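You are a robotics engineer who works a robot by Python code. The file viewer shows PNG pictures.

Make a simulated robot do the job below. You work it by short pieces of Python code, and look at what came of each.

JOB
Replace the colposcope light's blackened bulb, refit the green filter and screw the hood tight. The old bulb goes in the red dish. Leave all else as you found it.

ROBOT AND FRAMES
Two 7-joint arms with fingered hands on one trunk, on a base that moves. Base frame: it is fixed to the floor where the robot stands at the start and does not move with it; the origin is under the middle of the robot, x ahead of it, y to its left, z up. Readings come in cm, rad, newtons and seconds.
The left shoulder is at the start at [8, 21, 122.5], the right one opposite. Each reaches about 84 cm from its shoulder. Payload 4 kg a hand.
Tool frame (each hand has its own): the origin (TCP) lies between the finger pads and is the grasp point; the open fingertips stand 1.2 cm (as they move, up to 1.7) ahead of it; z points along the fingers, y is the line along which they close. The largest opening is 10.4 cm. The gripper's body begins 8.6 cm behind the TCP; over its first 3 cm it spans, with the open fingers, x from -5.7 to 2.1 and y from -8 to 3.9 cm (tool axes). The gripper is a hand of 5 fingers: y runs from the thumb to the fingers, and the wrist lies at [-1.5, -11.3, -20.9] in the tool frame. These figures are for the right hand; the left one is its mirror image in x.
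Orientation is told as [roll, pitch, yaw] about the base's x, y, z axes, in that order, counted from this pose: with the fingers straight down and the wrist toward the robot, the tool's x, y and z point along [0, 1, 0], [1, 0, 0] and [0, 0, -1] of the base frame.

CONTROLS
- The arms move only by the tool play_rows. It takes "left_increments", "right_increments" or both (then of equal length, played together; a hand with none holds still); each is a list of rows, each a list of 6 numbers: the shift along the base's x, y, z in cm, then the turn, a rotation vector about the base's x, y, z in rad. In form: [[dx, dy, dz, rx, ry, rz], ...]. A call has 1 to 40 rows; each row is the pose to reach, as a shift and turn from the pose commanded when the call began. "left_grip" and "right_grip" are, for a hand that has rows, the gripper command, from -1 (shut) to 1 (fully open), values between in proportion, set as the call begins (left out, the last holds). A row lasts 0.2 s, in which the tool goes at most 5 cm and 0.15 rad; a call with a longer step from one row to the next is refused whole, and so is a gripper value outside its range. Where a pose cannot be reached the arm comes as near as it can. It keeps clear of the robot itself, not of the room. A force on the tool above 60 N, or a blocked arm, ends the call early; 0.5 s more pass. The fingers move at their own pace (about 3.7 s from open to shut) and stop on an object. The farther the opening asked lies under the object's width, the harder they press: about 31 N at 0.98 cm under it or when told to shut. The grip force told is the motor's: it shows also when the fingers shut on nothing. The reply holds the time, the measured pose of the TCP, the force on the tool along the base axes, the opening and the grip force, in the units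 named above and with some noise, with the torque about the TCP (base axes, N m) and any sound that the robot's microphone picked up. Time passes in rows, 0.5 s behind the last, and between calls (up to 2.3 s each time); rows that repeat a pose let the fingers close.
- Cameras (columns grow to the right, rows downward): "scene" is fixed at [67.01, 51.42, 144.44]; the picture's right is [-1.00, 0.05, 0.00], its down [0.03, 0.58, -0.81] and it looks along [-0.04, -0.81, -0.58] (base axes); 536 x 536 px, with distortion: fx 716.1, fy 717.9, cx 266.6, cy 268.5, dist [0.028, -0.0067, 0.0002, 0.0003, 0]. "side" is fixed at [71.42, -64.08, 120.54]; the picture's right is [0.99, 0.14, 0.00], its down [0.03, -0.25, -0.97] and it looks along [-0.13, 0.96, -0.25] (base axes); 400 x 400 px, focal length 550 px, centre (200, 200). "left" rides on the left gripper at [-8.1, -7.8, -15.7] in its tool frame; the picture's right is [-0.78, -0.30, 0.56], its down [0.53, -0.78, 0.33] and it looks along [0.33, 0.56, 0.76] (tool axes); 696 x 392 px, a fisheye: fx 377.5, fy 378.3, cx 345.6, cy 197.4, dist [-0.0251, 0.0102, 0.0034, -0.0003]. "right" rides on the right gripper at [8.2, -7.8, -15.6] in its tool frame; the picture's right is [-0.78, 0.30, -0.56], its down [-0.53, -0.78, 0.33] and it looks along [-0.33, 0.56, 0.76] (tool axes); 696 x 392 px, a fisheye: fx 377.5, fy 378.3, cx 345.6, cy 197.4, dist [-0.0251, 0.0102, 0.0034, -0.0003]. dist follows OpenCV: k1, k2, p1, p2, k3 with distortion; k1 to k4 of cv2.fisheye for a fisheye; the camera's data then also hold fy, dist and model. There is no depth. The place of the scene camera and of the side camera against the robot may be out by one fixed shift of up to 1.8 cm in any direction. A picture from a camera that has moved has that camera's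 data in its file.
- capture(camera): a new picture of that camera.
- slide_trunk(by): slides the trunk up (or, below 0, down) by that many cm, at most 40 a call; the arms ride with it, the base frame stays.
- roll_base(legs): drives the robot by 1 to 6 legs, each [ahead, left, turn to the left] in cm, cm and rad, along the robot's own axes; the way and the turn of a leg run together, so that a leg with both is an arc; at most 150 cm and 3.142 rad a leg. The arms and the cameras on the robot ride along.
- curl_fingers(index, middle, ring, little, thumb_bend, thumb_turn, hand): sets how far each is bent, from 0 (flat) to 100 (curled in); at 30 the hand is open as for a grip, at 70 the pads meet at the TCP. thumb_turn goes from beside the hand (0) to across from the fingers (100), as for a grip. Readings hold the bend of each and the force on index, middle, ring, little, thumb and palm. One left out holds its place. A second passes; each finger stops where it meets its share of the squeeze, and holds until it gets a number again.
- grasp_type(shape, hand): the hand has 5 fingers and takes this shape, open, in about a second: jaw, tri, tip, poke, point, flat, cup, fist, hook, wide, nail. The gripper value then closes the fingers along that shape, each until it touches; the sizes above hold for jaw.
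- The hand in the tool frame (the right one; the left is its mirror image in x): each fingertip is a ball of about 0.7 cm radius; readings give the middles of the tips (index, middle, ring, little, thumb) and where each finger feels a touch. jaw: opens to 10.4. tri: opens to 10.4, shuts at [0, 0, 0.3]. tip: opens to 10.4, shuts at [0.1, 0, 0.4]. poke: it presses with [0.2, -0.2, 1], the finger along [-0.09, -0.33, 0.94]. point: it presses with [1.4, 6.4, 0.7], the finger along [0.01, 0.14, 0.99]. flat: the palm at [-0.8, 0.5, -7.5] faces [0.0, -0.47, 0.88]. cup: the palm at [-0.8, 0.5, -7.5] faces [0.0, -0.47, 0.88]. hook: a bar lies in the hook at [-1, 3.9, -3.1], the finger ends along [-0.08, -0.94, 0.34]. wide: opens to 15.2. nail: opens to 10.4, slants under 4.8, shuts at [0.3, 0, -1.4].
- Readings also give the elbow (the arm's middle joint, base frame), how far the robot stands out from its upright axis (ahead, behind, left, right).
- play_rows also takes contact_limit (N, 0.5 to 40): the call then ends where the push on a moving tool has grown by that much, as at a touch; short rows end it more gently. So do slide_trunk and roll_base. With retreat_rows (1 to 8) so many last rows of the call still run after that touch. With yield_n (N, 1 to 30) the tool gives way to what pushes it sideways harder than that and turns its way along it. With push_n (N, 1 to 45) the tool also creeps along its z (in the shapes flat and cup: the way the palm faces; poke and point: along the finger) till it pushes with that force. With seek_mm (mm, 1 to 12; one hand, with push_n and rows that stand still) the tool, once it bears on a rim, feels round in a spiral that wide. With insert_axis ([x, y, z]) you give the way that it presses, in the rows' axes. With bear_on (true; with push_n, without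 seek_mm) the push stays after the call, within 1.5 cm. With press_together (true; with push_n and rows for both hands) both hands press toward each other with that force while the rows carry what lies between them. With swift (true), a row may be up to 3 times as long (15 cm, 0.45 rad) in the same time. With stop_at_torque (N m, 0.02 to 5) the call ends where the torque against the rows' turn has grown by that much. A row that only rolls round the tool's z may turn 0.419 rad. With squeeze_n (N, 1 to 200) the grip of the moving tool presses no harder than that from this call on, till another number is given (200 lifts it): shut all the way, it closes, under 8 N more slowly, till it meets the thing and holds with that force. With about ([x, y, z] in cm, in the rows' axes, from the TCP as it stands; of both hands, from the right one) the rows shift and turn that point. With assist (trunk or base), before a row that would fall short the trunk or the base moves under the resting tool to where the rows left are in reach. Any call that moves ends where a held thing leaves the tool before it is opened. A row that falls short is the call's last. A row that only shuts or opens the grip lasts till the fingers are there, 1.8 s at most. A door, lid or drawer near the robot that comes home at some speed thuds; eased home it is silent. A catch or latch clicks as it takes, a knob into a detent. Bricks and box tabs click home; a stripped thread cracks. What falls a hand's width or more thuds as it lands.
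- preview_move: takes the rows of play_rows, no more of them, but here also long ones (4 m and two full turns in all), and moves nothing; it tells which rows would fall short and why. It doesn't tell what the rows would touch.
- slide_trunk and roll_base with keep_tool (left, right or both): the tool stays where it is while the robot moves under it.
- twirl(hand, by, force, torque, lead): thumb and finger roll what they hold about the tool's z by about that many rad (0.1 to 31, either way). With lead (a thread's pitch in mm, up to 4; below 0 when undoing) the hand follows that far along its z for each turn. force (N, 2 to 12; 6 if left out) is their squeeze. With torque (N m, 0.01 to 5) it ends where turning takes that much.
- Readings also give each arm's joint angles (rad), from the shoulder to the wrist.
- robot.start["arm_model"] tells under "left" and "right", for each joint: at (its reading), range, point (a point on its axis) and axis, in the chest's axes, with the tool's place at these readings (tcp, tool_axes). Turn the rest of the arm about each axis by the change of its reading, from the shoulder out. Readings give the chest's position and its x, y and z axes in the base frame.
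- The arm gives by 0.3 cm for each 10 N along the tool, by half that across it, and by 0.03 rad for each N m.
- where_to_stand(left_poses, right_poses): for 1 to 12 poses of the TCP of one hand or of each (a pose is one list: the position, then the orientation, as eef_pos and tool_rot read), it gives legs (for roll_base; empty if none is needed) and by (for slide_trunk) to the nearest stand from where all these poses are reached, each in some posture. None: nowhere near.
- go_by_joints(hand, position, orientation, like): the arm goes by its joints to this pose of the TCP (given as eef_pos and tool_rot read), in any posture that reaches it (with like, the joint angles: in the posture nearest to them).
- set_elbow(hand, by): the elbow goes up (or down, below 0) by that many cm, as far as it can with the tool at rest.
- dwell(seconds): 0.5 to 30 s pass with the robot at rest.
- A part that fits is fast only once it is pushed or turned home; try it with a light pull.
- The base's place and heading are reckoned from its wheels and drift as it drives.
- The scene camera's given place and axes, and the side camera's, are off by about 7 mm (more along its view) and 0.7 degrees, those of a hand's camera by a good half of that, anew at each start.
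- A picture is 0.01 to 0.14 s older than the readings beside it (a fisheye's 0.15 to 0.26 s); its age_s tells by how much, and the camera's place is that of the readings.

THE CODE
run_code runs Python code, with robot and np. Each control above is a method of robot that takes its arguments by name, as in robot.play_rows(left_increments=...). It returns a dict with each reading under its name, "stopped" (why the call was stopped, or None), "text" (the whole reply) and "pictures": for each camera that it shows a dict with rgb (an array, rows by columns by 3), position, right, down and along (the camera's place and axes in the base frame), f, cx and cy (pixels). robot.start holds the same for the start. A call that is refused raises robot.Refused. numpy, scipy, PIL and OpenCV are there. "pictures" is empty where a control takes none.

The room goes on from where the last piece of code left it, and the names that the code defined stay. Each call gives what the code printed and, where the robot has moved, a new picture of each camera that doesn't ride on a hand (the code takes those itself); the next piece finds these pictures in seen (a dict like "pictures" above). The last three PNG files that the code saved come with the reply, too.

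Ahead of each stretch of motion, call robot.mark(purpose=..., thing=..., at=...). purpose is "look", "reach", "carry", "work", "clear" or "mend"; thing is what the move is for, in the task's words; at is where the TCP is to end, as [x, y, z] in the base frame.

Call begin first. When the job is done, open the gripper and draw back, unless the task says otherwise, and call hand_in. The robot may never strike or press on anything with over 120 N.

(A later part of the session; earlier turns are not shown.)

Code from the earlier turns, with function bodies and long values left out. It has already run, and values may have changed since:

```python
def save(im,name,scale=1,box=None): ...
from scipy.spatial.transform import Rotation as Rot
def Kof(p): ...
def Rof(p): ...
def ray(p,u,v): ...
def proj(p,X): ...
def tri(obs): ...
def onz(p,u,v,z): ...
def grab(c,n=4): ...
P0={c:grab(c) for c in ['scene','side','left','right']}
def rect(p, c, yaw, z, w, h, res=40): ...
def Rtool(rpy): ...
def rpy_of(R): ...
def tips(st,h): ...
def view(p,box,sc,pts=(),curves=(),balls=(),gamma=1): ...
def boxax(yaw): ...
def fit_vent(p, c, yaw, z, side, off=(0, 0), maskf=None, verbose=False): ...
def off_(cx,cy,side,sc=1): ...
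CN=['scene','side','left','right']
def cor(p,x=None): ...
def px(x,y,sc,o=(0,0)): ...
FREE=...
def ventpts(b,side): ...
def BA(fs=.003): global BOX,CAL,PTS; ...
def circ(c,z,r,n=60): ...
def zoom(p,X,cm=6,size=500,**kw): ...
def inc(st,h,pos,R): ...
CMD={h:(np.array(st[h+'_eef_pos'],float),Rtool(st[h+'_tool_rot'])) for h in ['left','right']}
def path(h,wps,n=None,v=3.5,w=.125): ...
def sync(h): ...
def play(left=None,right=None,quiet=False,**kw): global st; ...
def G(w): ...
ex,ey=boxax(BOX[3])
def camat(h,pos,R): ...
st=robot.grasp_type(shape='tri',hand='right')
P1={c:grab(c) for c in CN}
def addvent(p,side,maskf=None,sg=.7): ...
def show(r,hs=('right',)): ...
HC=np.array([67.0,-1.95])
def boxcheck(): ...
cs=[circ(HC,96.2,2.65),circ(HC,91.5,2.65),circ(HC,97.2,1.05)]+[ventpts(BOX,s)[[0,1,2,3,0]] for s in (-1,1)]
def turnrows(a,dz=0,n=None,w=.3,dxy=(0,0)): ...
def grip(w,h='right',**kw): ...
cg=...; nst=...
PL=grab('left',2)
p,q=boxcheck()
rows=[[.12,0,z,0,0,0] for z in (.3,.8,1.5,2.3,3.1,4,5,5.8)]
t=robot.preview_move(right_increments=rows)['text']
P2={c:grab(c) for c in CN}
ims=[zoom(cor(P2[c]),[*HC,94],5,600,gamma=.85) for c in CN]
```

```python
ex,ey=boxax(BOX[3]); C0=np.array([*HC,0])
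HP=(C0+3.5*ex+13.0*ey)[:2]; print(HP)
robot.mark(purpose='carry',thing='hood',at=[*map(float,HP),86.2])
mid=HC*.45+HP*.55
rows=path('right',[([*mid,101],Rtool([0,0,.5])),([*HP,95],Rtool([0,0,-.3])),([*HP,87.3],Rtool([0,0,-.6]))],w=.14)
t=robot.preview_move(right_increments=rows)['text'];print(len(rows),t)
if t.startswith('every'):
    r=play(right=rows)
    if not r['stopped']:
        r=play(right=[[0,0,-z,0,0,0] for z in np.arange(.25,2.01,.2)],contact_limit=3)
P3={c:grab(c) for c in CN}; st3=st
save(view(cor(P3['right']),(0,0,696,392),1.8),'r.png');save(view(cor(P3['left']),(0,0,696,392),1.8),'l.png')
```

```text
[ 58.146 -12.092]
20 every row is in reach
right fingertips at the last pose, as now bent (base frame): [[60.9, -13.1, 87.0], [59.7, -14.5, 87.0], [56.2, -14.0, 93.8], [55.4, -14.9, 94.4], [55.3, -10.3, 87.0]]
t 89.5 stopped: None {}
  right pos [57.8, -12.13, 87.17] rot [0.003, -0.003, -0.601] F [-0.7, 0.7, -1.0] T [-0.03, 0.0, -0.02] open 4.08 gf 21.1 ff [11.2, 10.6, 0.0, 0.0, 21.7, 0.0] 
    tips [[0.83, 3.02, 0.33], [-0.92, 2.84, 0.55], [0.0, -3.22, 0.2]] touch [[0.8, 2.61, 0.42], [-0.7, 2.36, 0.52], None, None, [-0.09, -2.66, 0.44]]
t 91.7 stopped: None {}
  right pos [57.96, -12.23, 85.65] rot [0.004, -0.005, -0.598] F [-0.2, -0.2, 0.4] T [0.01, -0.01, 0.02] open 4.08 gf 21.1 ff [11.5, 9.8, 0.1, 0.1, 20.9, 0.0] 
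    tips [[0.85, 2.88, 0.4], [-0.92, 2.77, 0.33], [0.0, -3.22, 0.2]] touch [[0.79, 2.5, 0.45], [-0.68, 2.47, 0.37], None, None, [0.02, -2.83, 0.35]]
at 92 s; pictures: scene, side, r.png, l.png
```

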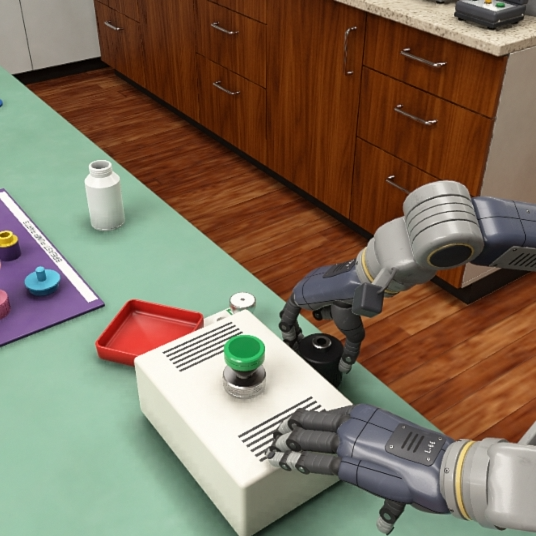

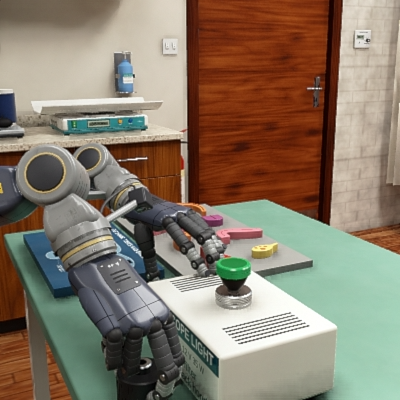

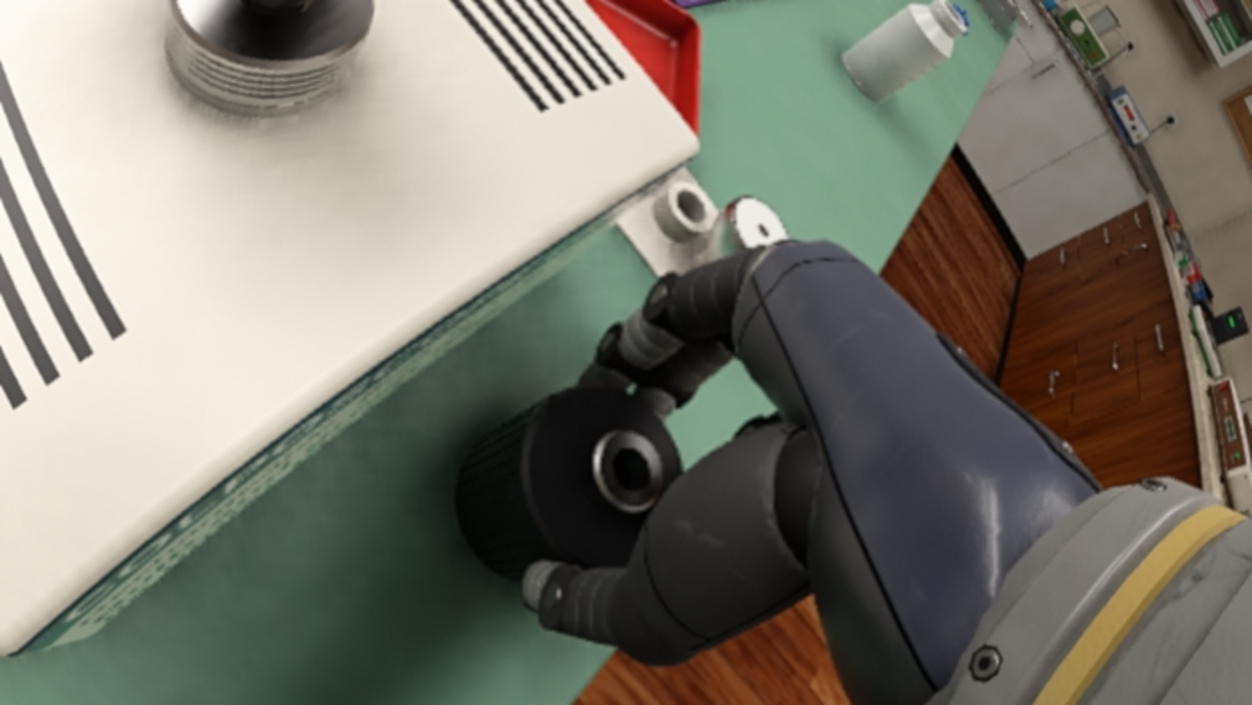

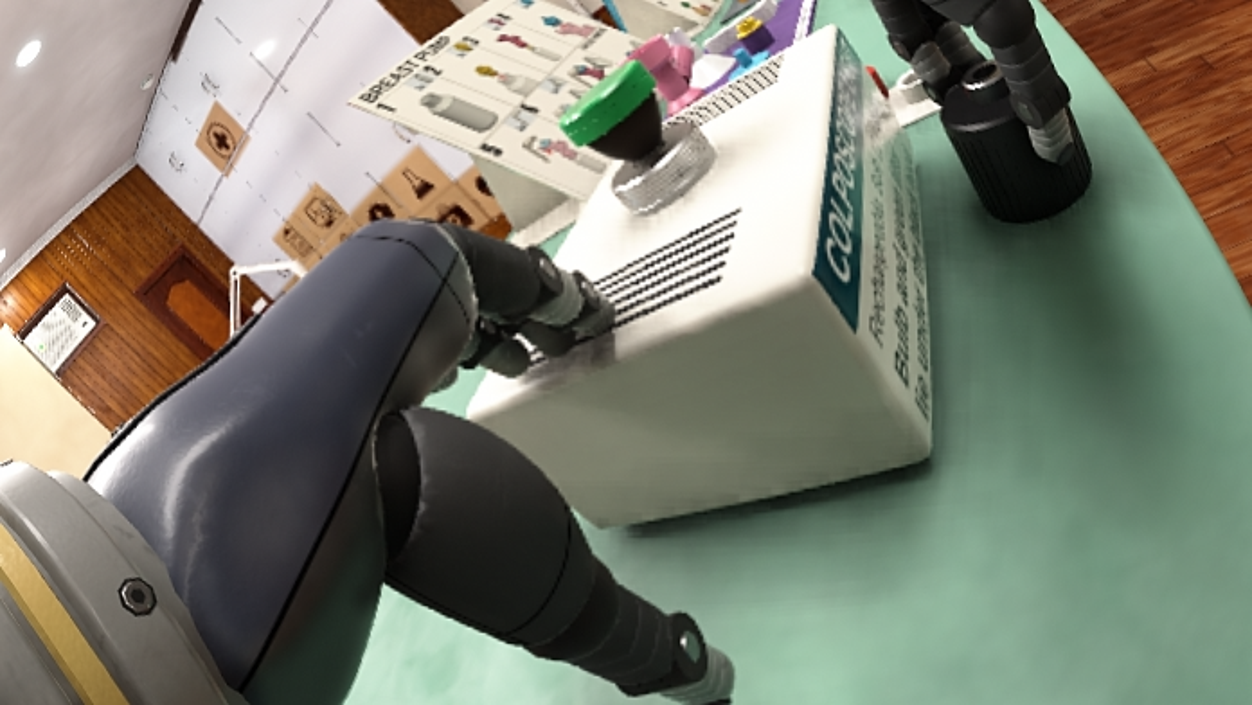

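```python
FREE['spare'].append((P3['right'],px(764,231,1.8)))
FREE['spare'].append((P1['left'],px(1035,40,2)))
BA()
cs=[circ(HC,95.75,1.95),circ(HC,94.75,1.95),circ(HC,92.3,2.12),circ(HC,91,2.12),circ(HC,92.3,.65)]
ims=[zoom(cor(P3[c]),[*HC,93.5],3.8,600,gamma=.85,curves=cs) for c in CN[:3]]
ims2=[zoom(cor(P3[c]),[*HC,93.5],3.8,600,gamma=.7) for c in CN[:3]]
save(np.vstack([np.hstack(ims),np.hstack(ims2)]),'a.png')
SP=PTS['spare']
c2=[circ(SP,86.5,1.7),circ(SP,82.5,.65)]
save(np.hstack([zoom(cor(p),SP-[0,0,1.5],4,600,curves=c2) for p in (P1['left'],P0['left'],P3['right'])]),'b.png')
for z in (81.6,82,82.4):
    print(z,[round((onz(cor(p),*uv,z)-BOX[:3])@ey,2) for p,uv in [(P0['right'],px(300,455,1.6)),(P0['scene'],px(560,600,2)),(P3['right'],px(885,268,1.8)),(P3['left'],px(1180,195,1.8))]])
print(CMD['right'][0])
```

```text
cost 23.82481085357474 195
scene [-0.011  1.252  0.755 -0.005  0.003  0.011 -0.001]
side [ 0.023  0.696  1.433  0.002 -0.004 -0.004  0.   ]
left [-0.193  0.068  0.489  0.014 -0.001 -0.003  0.001]
right [ 0.576 -0.159 -0.356 -0.002 -0.008  0.006 -0.001]
shift [-0.02   0.529 -0.922] box [67.012 -1.946 90.988  0.59   7.26   1.742  4.467] sd [0.038 0.042 0.048 0.002 0.013 0.008 0.01 ]
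{'hole': array([67.001, -1.94 , 97.29 ]), 'spare': array([ 67.049, -21.873,  86.583]), 'flb': array([55.208,  2.436, 82.767]), 'yel': array([101.618, -38.542,  86.513]), 'blue': array([ 94.783, -30.034,  86.11 ]), 'mat': array([ 85.916, -26.407,  82.724]), 'w1': array([ 86.921, -27.475,  82.823]), 'grey': array([78.895, 33.385, 83.521]), 'bb': array([53.14 , 24.011, 84.151]), 'pur': array([58.476, 52.626, 85.415]), 'redt': array([58.773, 31.314, 85.841])}
[-0.1 -0.5 -0.  -0.1 -0.9  0.6 -0.8 -0.6  0.9  0.5 -0.1  0.   0.7 -0.9  0.2 -1.   0.  -0.5 -1.  -0.2 -0.7  1.2 -0.5  0.2  0.2  0.7  0.5  0.3]
81.6 [np.float64(18.85), np.float64(18.83), np.float64(19.27), np.float64(18.69)]
82 [np.float64(18.89), np.float64(18.51), np.float64(19.06), np.float64(18.57)]
82.4 [np.float64(18.94), np.float64(18.2), np.float64(18.86), np.float64(18.45)]
[ 58.146 -12.092  85.45 ]
at 92 s; pictures: a.png, b.png
```

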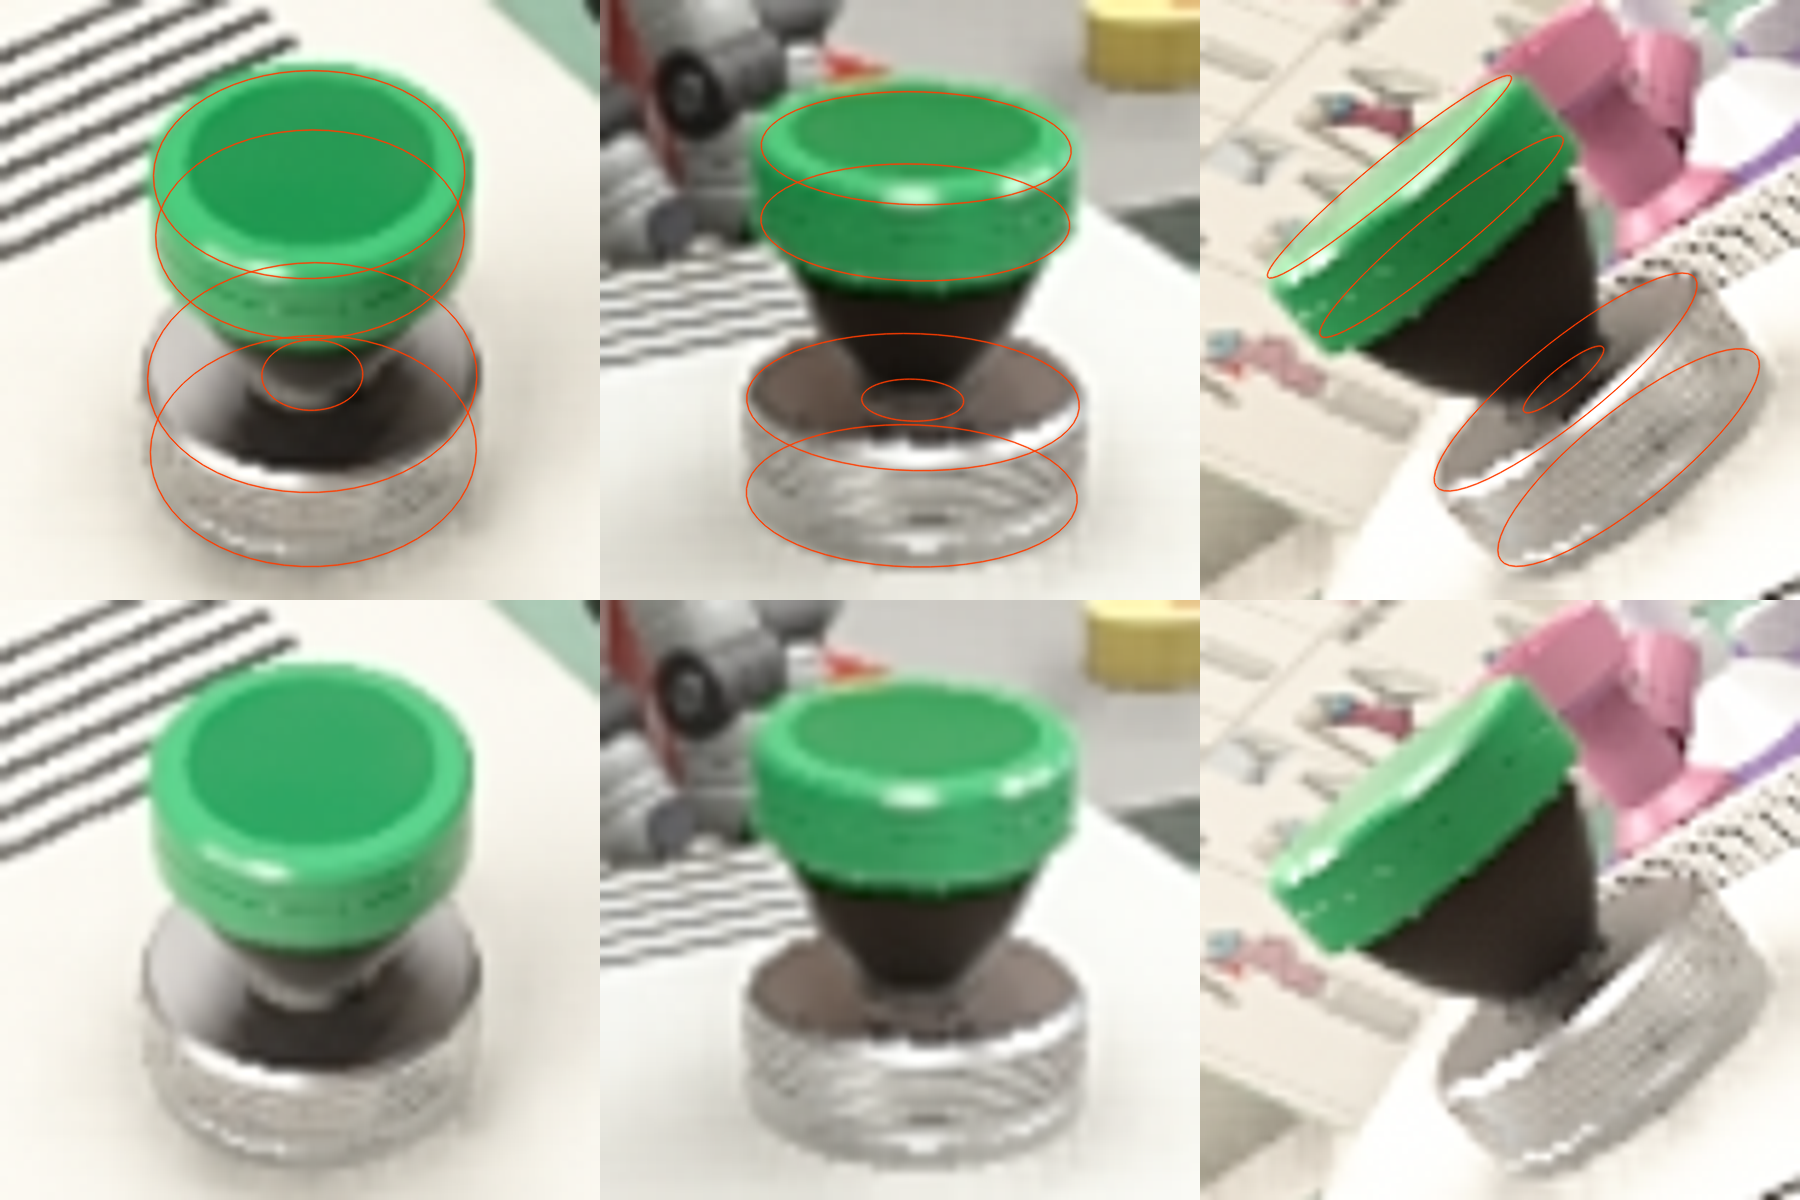

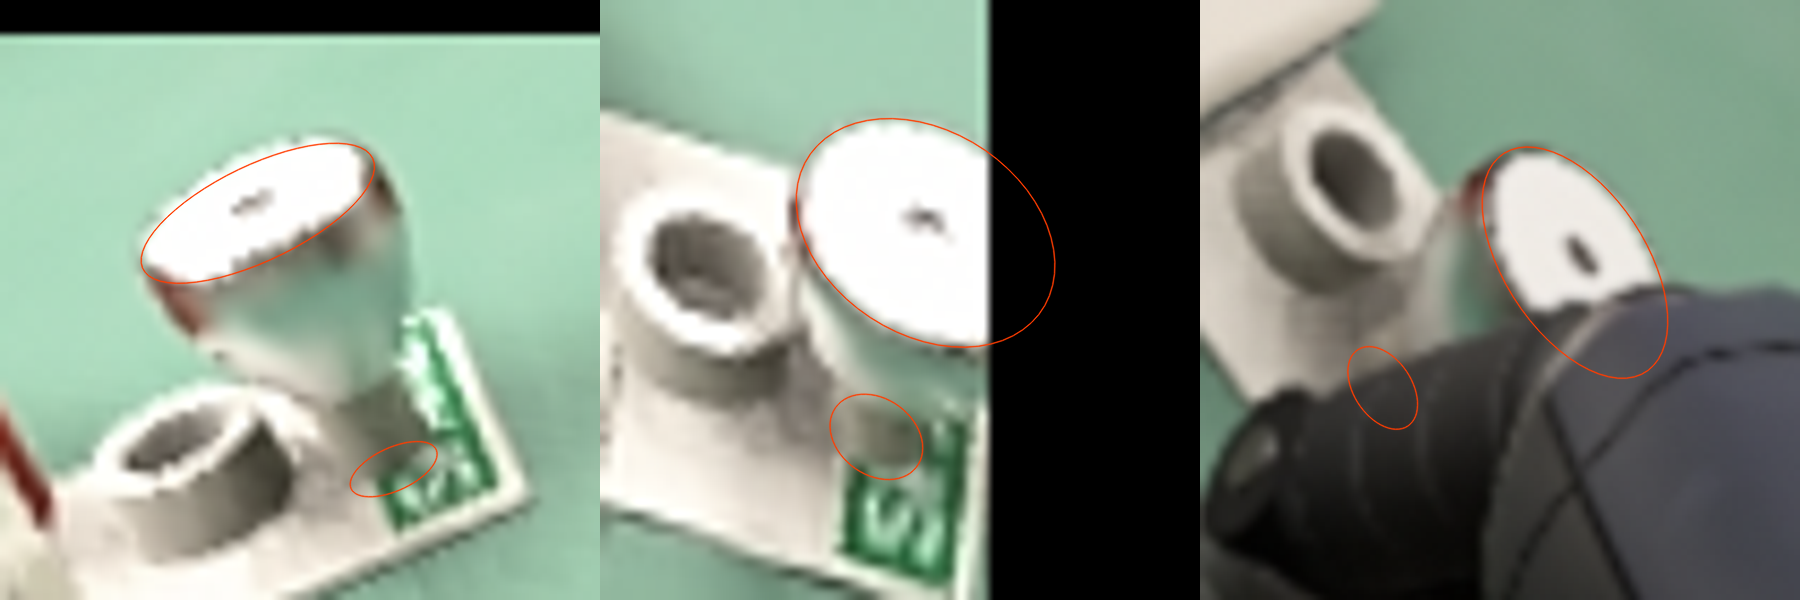

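```python
r=play(right=[[0,0,-z,0,0,0] for z in np.arange(.1,.61,.1)],contact_limit=2.5)
if r['stopped'] or r['right_wrist_force'][2]>2:
    HOODPOSE=(np.array(st['right_eef_pos']),Rtool([0,0,-.6]))
    robot.mark(purpose='clear',thing='hood',at=[*map(float,HP),94.0])
    grip(7.0)
    P4={c:grab(c,2) for c in CN}
    save(np.hstack([zoom(cor(P4[c]),[*HP,85],5,600,gamma=.7) for c in ('scene','left','right')]),'b.png')
```

```text
t 92.8 stopped: stopped in row 3 (right hand): the force on the tool changed by as much as was asked; the commanded pose now lies on the row's line, as far along as the tool got {'stopped in row 3 (right hand)': "the force on the tool changed by as much as was asked; the commanded pose now lies on the row's line, as far along as the tool got"}
  right pos [58.1, -12.13, 85.77] rot [0.003, -0.003, -0.598] F [0.0, -0.2, 1.6] T [-0.01, -0.01, 0.02] open 4.08 gf 21.9 ff [11.6, 10.1, 0.0, 0.0, 20.9, 0.1] 
    tips [[0.85, 2.88, 0.4], [-0.92, 2.77, 0.33], [0.0, -3.22, 0.2]] touch [[0.83, 2.5, 0.38], [-0.73, 2.38, 0.35], None, None, [-0.06, -2.77, 0.27]]
t 94.3 stopped: None {'left_mean force': [0.73, -1.11, 4.77], 'right_mean force': [0.33, -0.04, 0.46]}
  right pos [58.06, -12.24, 85.57] rot [0.003, -0.003, -0.598] F [0.7, -0.5, 0.4] T [0.0, 0.0, -0.01] open 7.04 gf 0.2 ff [0.0, 0.0, 0.0, 0.0, 0.0, 0.1] 
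    tips [[0.92, 4.19, 0.36], [-0.86, 4.19, 0.36], [-0.01, -4.38, 0.29]] touch None
at 94 s; pictures: scene, side, b.png
```

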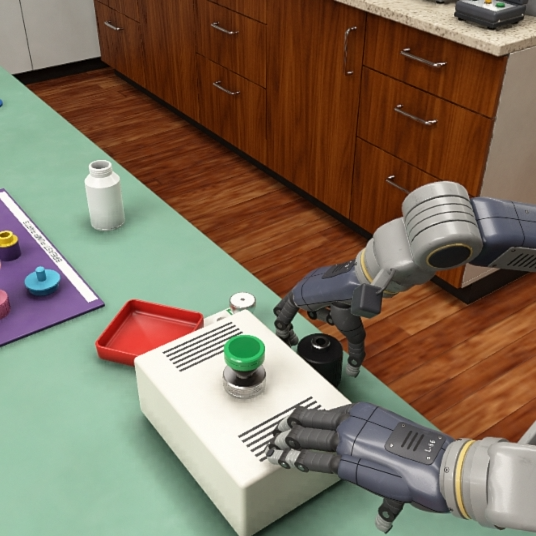

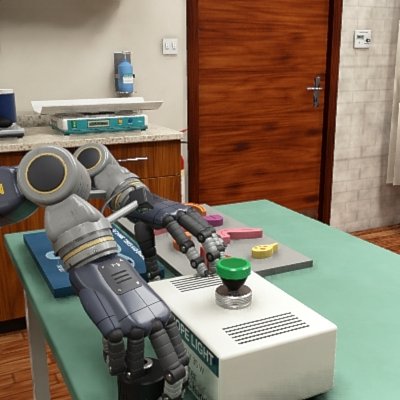

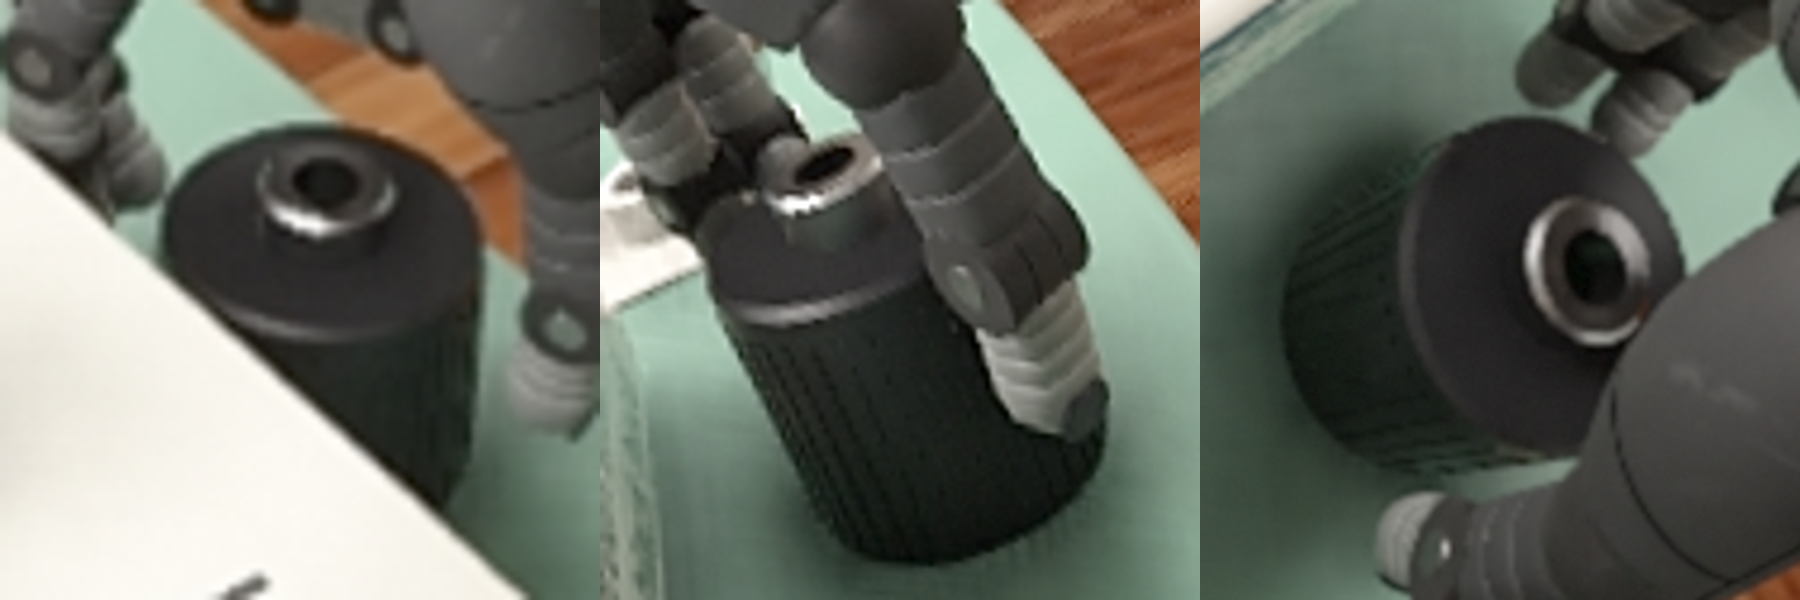

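```python
CMD['right']=(np.array([58.0,-12.18,85.6]),Rtool([0,0,-.6])); HOODPOSE=(np.array([58.0,-12.18,85.65]),Rtool([0,0,-.6]))
sync('left')
NOBS={'left':1,'right':4}
def play(left=None,right=None,quiet=False,**kw):
    global st
    a={}
    if left is not None: a['left_increments']=[list(map(float,x)) for x in left]
    if right is not None: a['right_increments']=[list(map(float,x)) for x in right]
    r=robot.play_rows(**a,**kw); st=r; hs=[]
    for h,rows in (('left',left),('right',right)):
        if rows is None: continue
        hs.append(h)
        F=np.array(r[h+'_wrist_force']); m=np.array(r[h+'_eef_pos'])-F*[.015,.015,.03]
        want=CMD[h][0]+np.array(rows[-1][:3]); Rw=Rot.from_rotvec(rows[-1][3:]).as_matrix()@CMD[h][1]
        if r['stopped'] or 'push_n' in kw or 'yield_n' in kw:
            if np.abs(np.array(rows)[:,[0,1,3,4,5]]).max()<1e-9 and 'seek_mm' not in kw and 'yield_n' not in kw:
                CMD[h]=(np.r_[want[:2],m[2]],Rw); NOBS[h]=2
            else: CMD[h]=(m,Rtool(r[h+'_tool_rot'])); NOBS[h]=1
        else:
            NOBS[h]=min(NOBS[h]+1,8); CMD[h]=(want+(m-want)/NOBS[h],Rw)
    if not quiet: show(r,hs)
    for ln in r['text'].split('\n'):
        if 'sound' in ln or 'heard' in ln: print('   >>',ln)
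    return r
AX=np.array([67.03,-2.0]); RY=lambda a:Rtool([0,0,a])
robot.mark(purpose='reach',thing='green filter',at=[*map(float,AX),95.6])
rows=path('right',[([58,-12.2,92],RY(-.55)),([60.5,-9.3,97.5],RY(-.35)),([*AX,99],RY(0)),([*AX,95.6],RY(0))],v=3)
t=robot.preview_move(right_increments=rows)['text'];print(len(rows),t)
print(np.round(np.array(rows)[:,:3]+CMD['right'][0],1))
if t.startswith('every'):
    r=play(right=rows,left=[[0,0,-min(.5,.1*(i+1)),0,0,0] for i in range(len(rows))],right_grip=G(6.0))
cs=[circ(HC,95.75,2.05),circ(HC,94.65,2.05)]
def four(X,cm=4,curves=(),n=2,gamma=.8,name='a.png',balls=True):
    Q={c:grab(c,n) for c in CN}; B=[(x,.6) for x in tips(st,'right')[[0,1,4]]] if balls else ()
    ims=[zoom(cor(Q[c]),X,cm,600,gamma=gamma,curves=curves,balls=B) for c in CN]
    save(np.vstack([np.hstack(ims[:2]),np.hstack(ims[2:])]),name); Q['st']=st; return Q
P5=four([*HC,94.5],5,cs)
```

```text
13 every row is in reach
right fingertips at the last pose, as now bent (base frame): [[71.2, -1.1, 95.2], [71.2, -2.9, 95.2], [66.2, -4.5, 101.2], [66.1, -5.7, 101.7], [62.6, -2.0, 95.2]]
[[ 58.  -12.2  86.8]
 [ 58.  -12.2  88.5]
 [ 58.  -12.2  90.4]
 [ 58.  -12.2  92.5]
 [ 58.7 -11.4  94.9]
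 [ 59.9 -10.   97. ]
 [ 61.3  -8.4  97.9]
 [ 63.4  -6.   98.4]
 [ 65.5  -3.7  98.8]
 [ 66.8  -2.3  99. ]
 [ 67.   -2.   98.8]
 [ 67.   -2.   97.2]
 [ 67.   -2.   95.6]]
t 97.4 stopped: None {}
  left pos [58.76, 8.64, 88.67] rot [0.001, -0.51, -0.598] F [-2.0, 0.7, 7.0] T [-0.25, -0.34, -0.03] open 10.28 gf 0.1 ff [4.8, 1.9, 0.0, 0.0, 0.0, 0.1] 
    tips [[-0.59, 5.66, 0.29], [1.06, 5.98, 0.35], [0.02, -5.94, 0.23]] touch [[-0.63, 5.53, 0.66], [1.14, 5.68, 0.91], None, None, None]
  right pos [67.01, -1.85, 95.61] rot [0.002, -0.004, 0.001] F [-0.5, -0.1, 0.5] T [-0.02, 0.04, 0.02] open 5.96 gf 0.0 ff [0.0, 0.0, 0.0, 0.0, 0.0, 0.0] 
    tips [[0.87, 3.69, 0.37], [-0.91, 3.69, 0.43], [0.05, -3.74, 0.29]] touch None
at 97 s; pictures: scene, side, a.png
```

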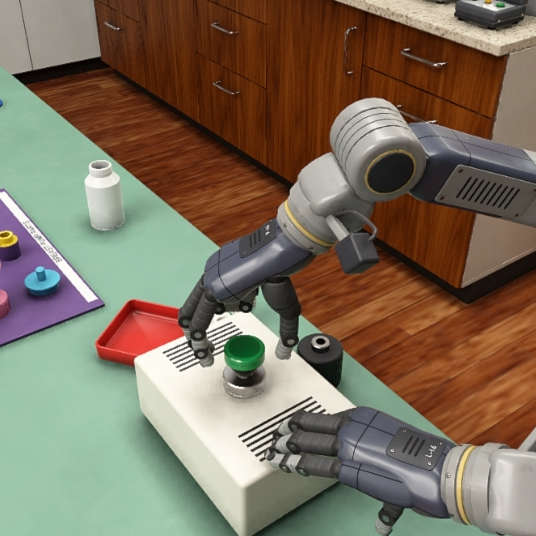

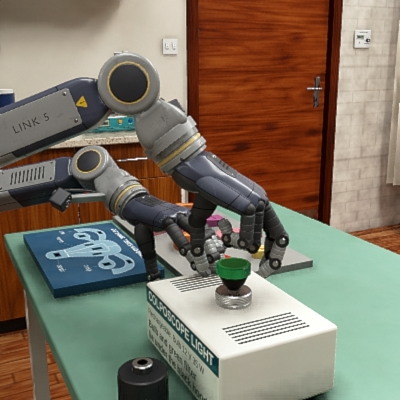

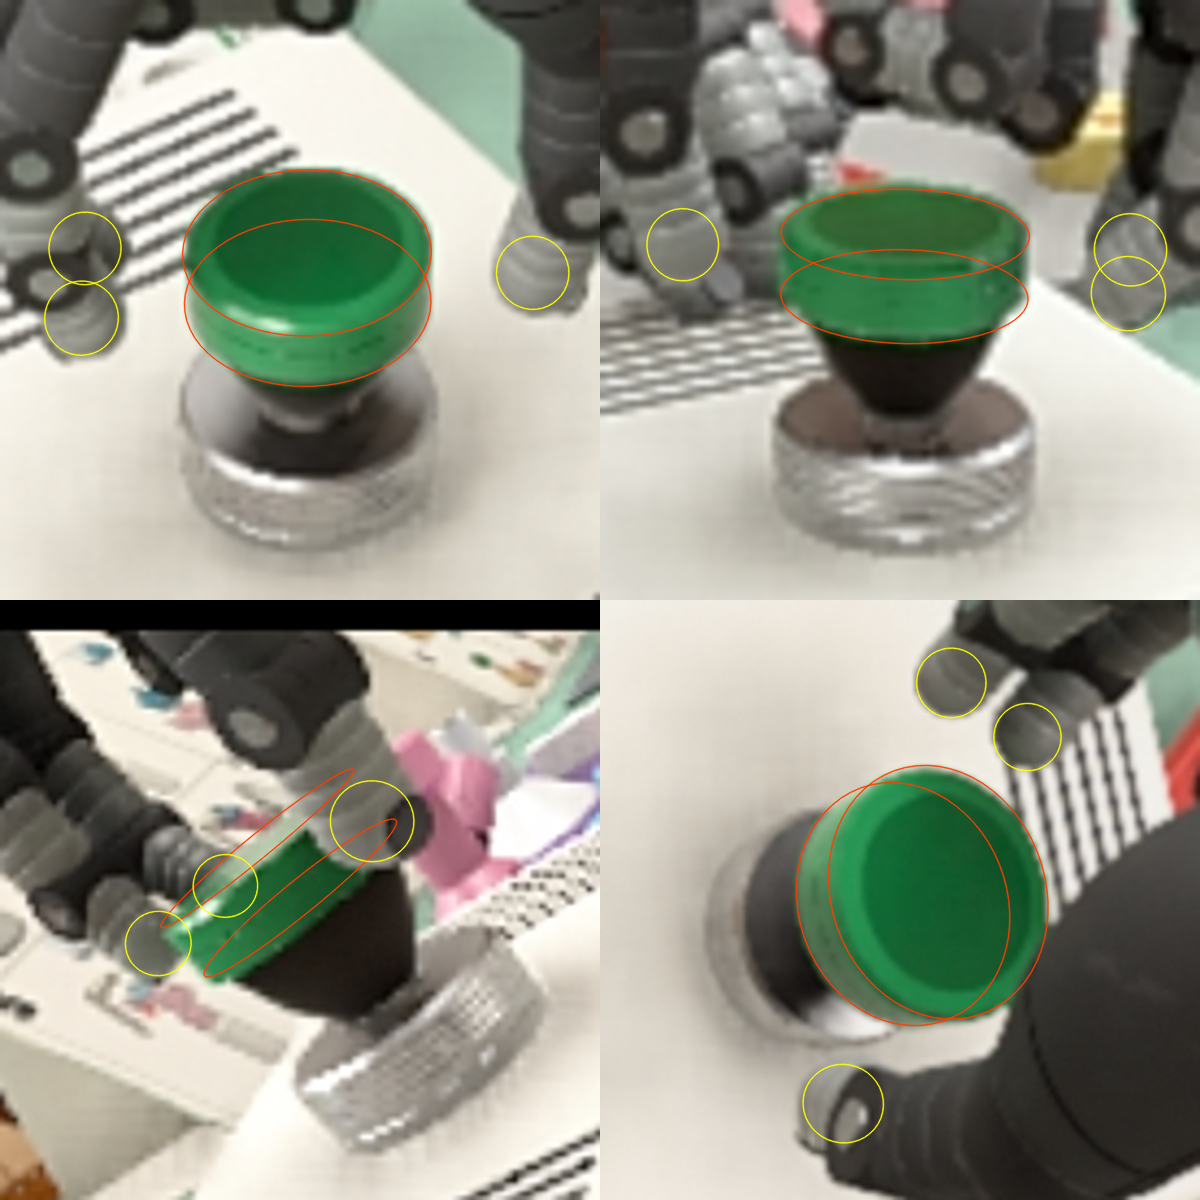

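```python
grip(1.8,squeeze_n=12)
FGRIP=(CMD['right'][0].copy(),st); P6=four([*HC,94.5],5,cs,name='b.png')
ff=st['right_finger forces']
if ff[4]>6 and min(ff[:2])>2:
    robot.mark(purpose='work',thing='green filter (lift off)',at=[*map(float,AX),98.1])
    r=play(right=[[0,0,z,0,0,0] for z in (.15,.35,.6,.9,1.2,1.6,2.0,2.5)],contact_limit=12)
    P7=four([*HC,95.5],5,cs)
```

```text
t 98.7 stopped: None {'left_mean force': [-1.96, 0.84, 6.21], 'right_mean force': [-0.11, 0.17, 0.02]}
  right pos [67.01, -1.86, 95.62] rot [0.002, -0.004, 0.001] F [0.9, -0.7, 0.3] T [0.01, 0.0, -0.02] open 3.37 gf 12.1 ff [4.5, 5.8, 0.0, 0.0, 10.3, 0.1] 
    tips [[0.88, 2.23, 0.4], [-0.93, 2.35, 0.39], [0.03, -2.59, 0.27]] touch [[0.62, 1.89, 0.31], [-0.85, 1.89, 0.34], None, None, [0.08, -1.98, 0.3]]
t 100.9 stopped: None {}
  right pos [67.05, -1.89, 98.1] rot [0.002, -0.004, 0.002] F [-0.3, 0.4, -0.9] T [0.01, 0.02, 0.01] open 3.42 gf 12.0 ff [4.9, 6.2, 0.1, 0.0, 10.7, 0.1] 
    tips [[0.88, 2.23, 0.4], [-0.93, 2.35, 0.39], [0.03, -2.59, 0.27]] touch [[0.63, 1.74, 0.38], [-0.75, 1.91, 0.35], None, None, [-0.02, -2.06, 0.39]]
at 101 s; pictures: scene, side, b.png, a.png
```

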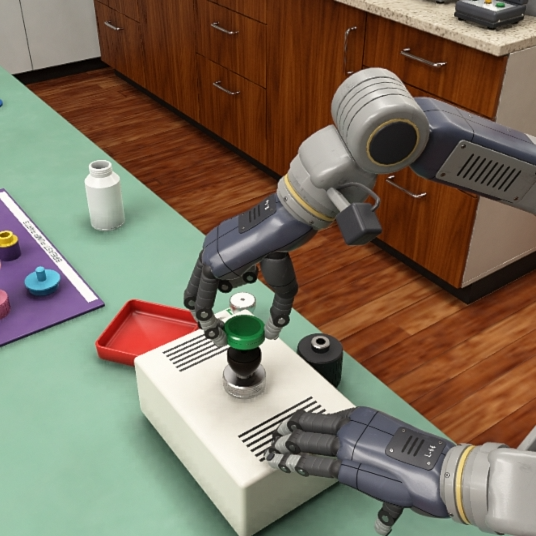

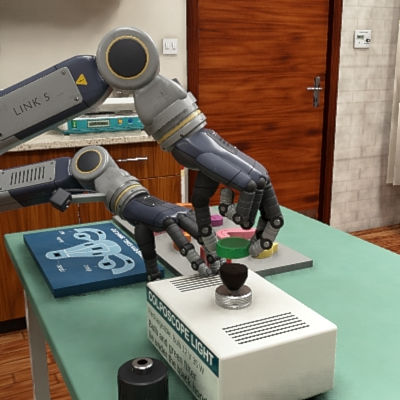

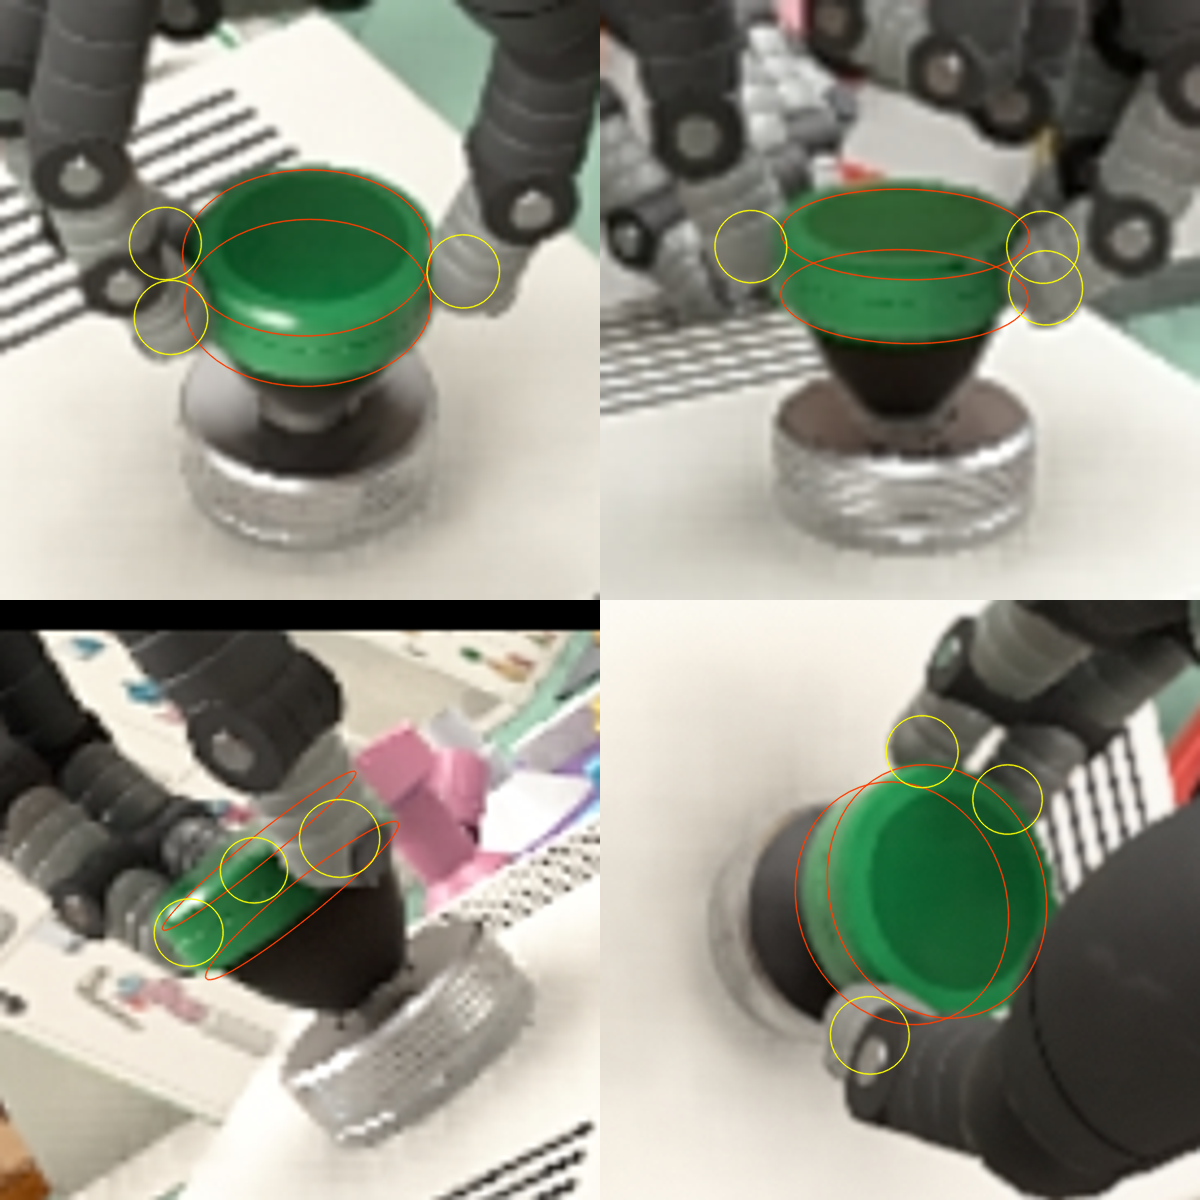

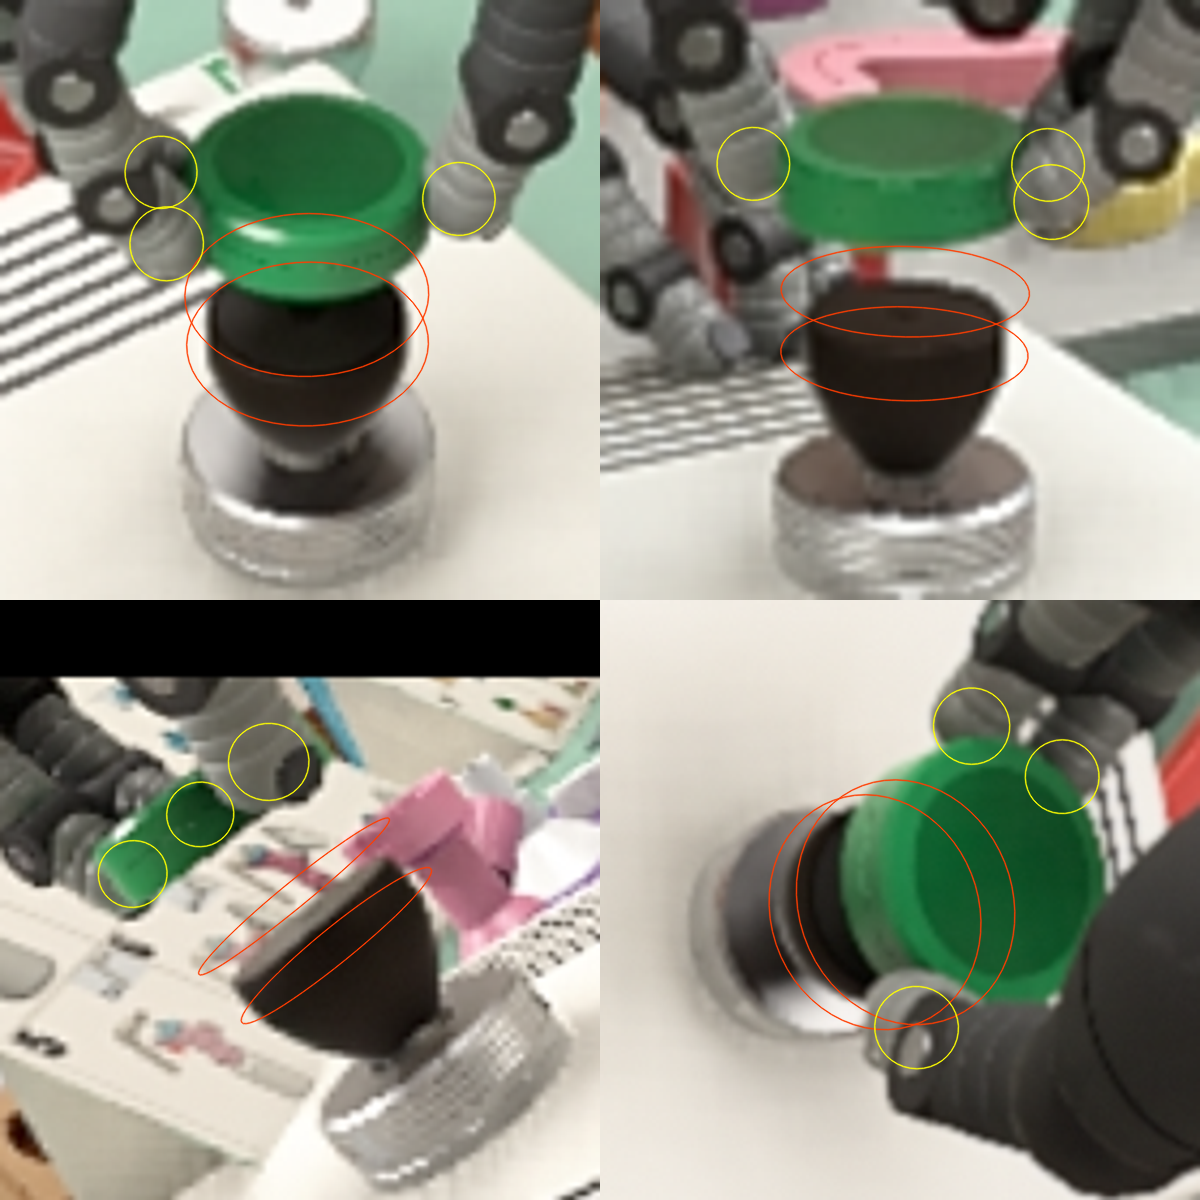

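```python
FP=np.array([71.4,-7.65])
robot.mark(purpose='carry',thing='green filter',at=[*map(float,FP),91.95])
rows=path('right',[([70.3,-6.3,97.8],RY(0)),([*FP,95],RY(0)),([*FP,92.6],RY(0))],v=2.2)
t=robot.preview_move(right_increments=rows)['text'];print(len(rows),t)
if t.startswith('every'):
    r=play(right=rows)
    r=play(right=[[0,0,-z,0,0,0] for z in (.2,.4,.55,.65)],contact_limit=6)
    P8=four([*FP,92],4,[circ(FP,90.95,2.05)])
```

```text
8 every row is in reach
right fingertips at the last pose, as now bent (base frame): [[73.6, -6.8, 92.2], [73.7, -8.6, 92.2], [70.9, -10.2, 99.2], [70.7, -11.4, 99.6], [68.7, -7.7, 92.3]]
t 103.5 stopped: None {}
  right pos [71.52, -7.61, 92.6] rot [0.002, -0.004, 0.001] F [-0.7, -0.2, 0.0] T [0.02, 0.02, 0.02] open 3.42 gf 12.0 ff [4.9, 6.3, 0.0, 0.0, 10.8, 0.0] 
    tips [[0.88, 2.23, 0.4], [-0.93, 2.35, 0.39], [0.03, -2.59, 0.27]] touch [[0.55, 1.88, 0.38], [-0.78, 1.87, 0.33], None, None, [-0.04, -2.13, 0.34]]
t 104.6 stopped: None {}
  right pos [71.4, -7.5, 91.9] rot [0.002, -0.004, 0.002] F [-0.9, 0.2, -0.1] T [-0.02, -0.02, 0.0] open 3.42 gf 12.3 ff [5.0, 6.2, 0.0, 0.0, 11.0, 0.0] 
    tips [[0.88, 2.23, 0.4], [-0.93, 2.35, 0.39], [0.03, -2.59, 0.27]] touch [[0.62, 1.78, 0.24], [-0.7, 1.81, 0.39], None, None, [-0.01, -2.11, 0.22]]
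at 105 s; pictures: scene, side, a.png
```

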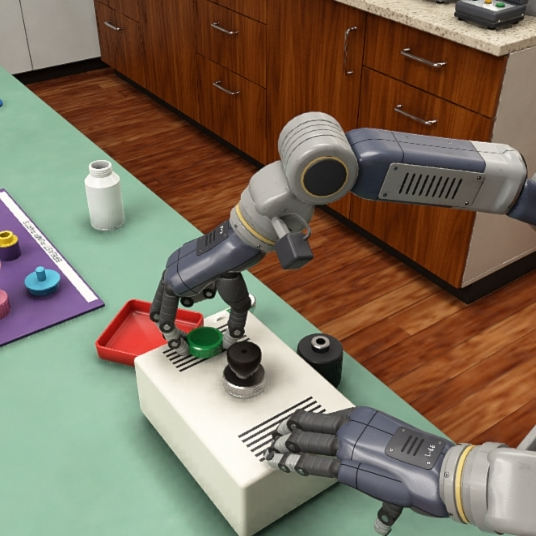

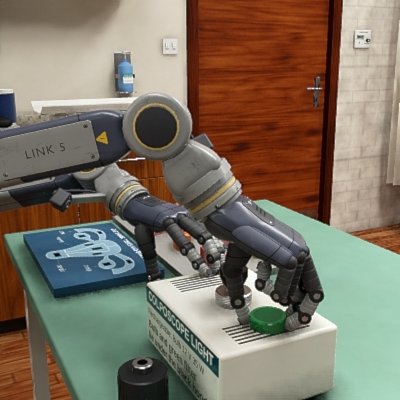

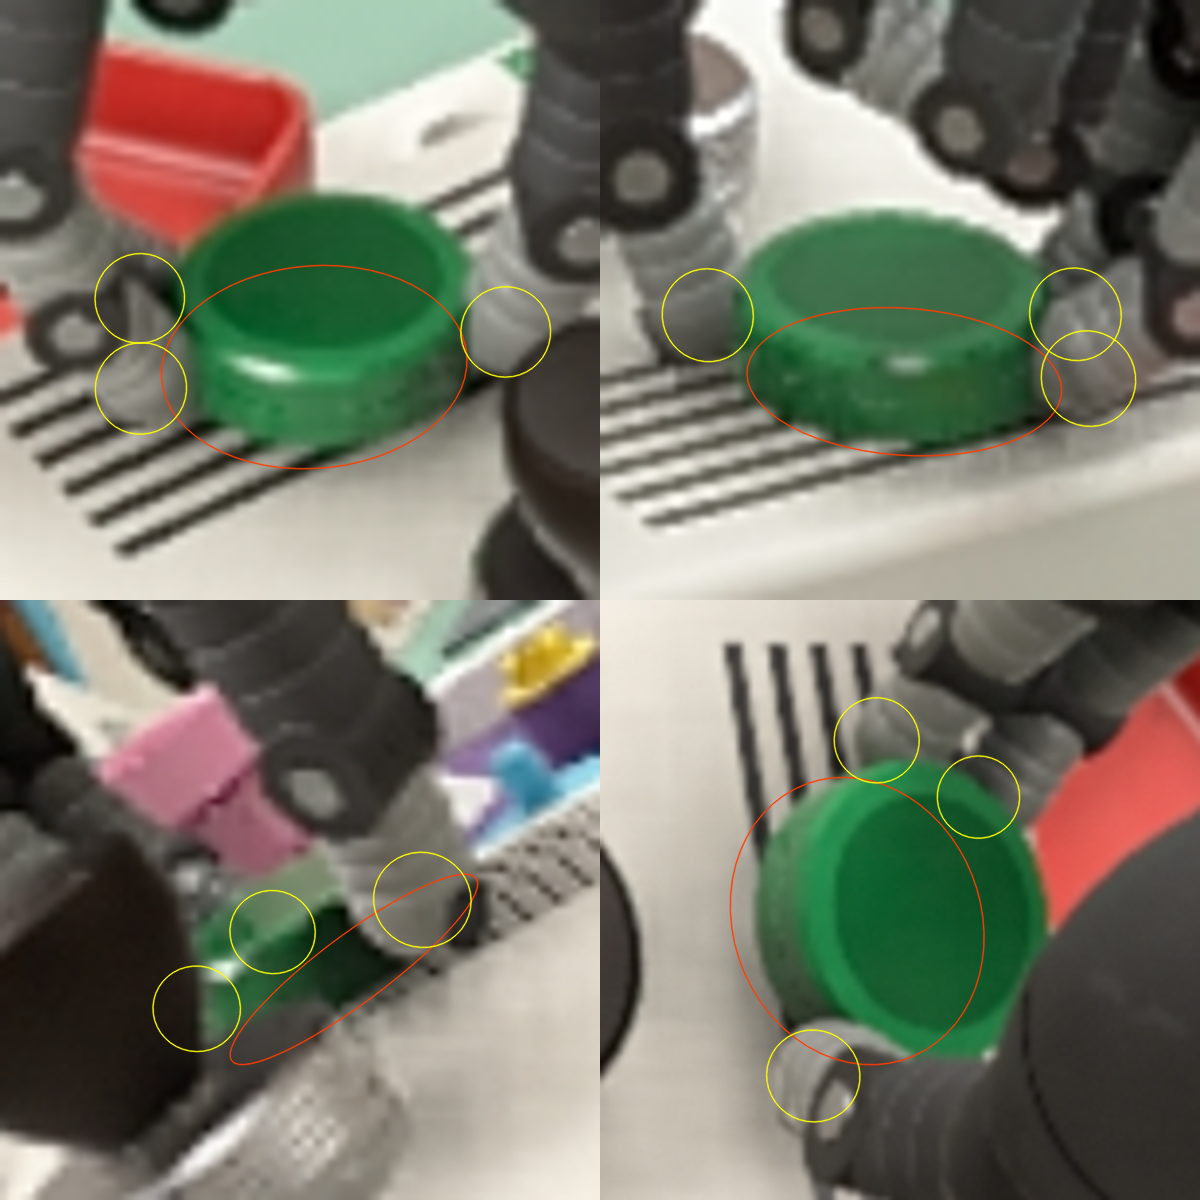

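```python
r=play(right=[[0,0,-.08,0,0,0]]*3,right_grip=G(5.4))
FPOSE=CMD['right'][0].copy(); print(FPOSE,FGRIP[0])
P9=four([*FP,92],4,[circ(FP,90.95,2.05)],name='b.png')
if st['right_opening']>4.8:
    robot.mark(purpose='reach',thing='old bulb',at=[*map(float,AX),95.25])
    rows=path('right',[([71.3,-7.5,95],RY(0)),([69.9,-5.7,97.6],RY(0)),([*AX,97.3],RY(0)),([*AX,95.25],RY(0))],v=2.2)
    print(np.round(np.array(rows)[:,:3]+CMD['right'][0],1))
    r=play(right=rows)
    cb=[circ(HC,95.3,1.65),circ(HC,94.5,1.62),circ(HC,92.3,.6)]
    P10=four([*HC,94],4,cb,gamma=.65)
```

```text
t 106.5 stopped: None {'left_mean force': [-0.25, 0.33, 6.67], 'right_mean force': [-0.53, 0.4, 2.36]}
  right pos [71.28, -7.66, 91.88] rot [0.002, -0.002, 0.002] F [0.9, -0.3, 2.2] T [0.03, 0.04, 0.02] open 4.48 gf 0.0 ff [0.5, 0.0, 0.1, 0.1, 1.7, 0.1] 
    tips [[0.76, 2.83, 0.33], [-0.93, 2.97, 0.28], [-0.05, -2.5, 0.24]] touch [[1.33, 3.02, 1.09], None, None, None, [0.42, -2.77, 1.07]]
[71.397 -7.63  91.858] [67.022 -1.95  95.601]
at 107 s; pictures: scene, side, b.png
```

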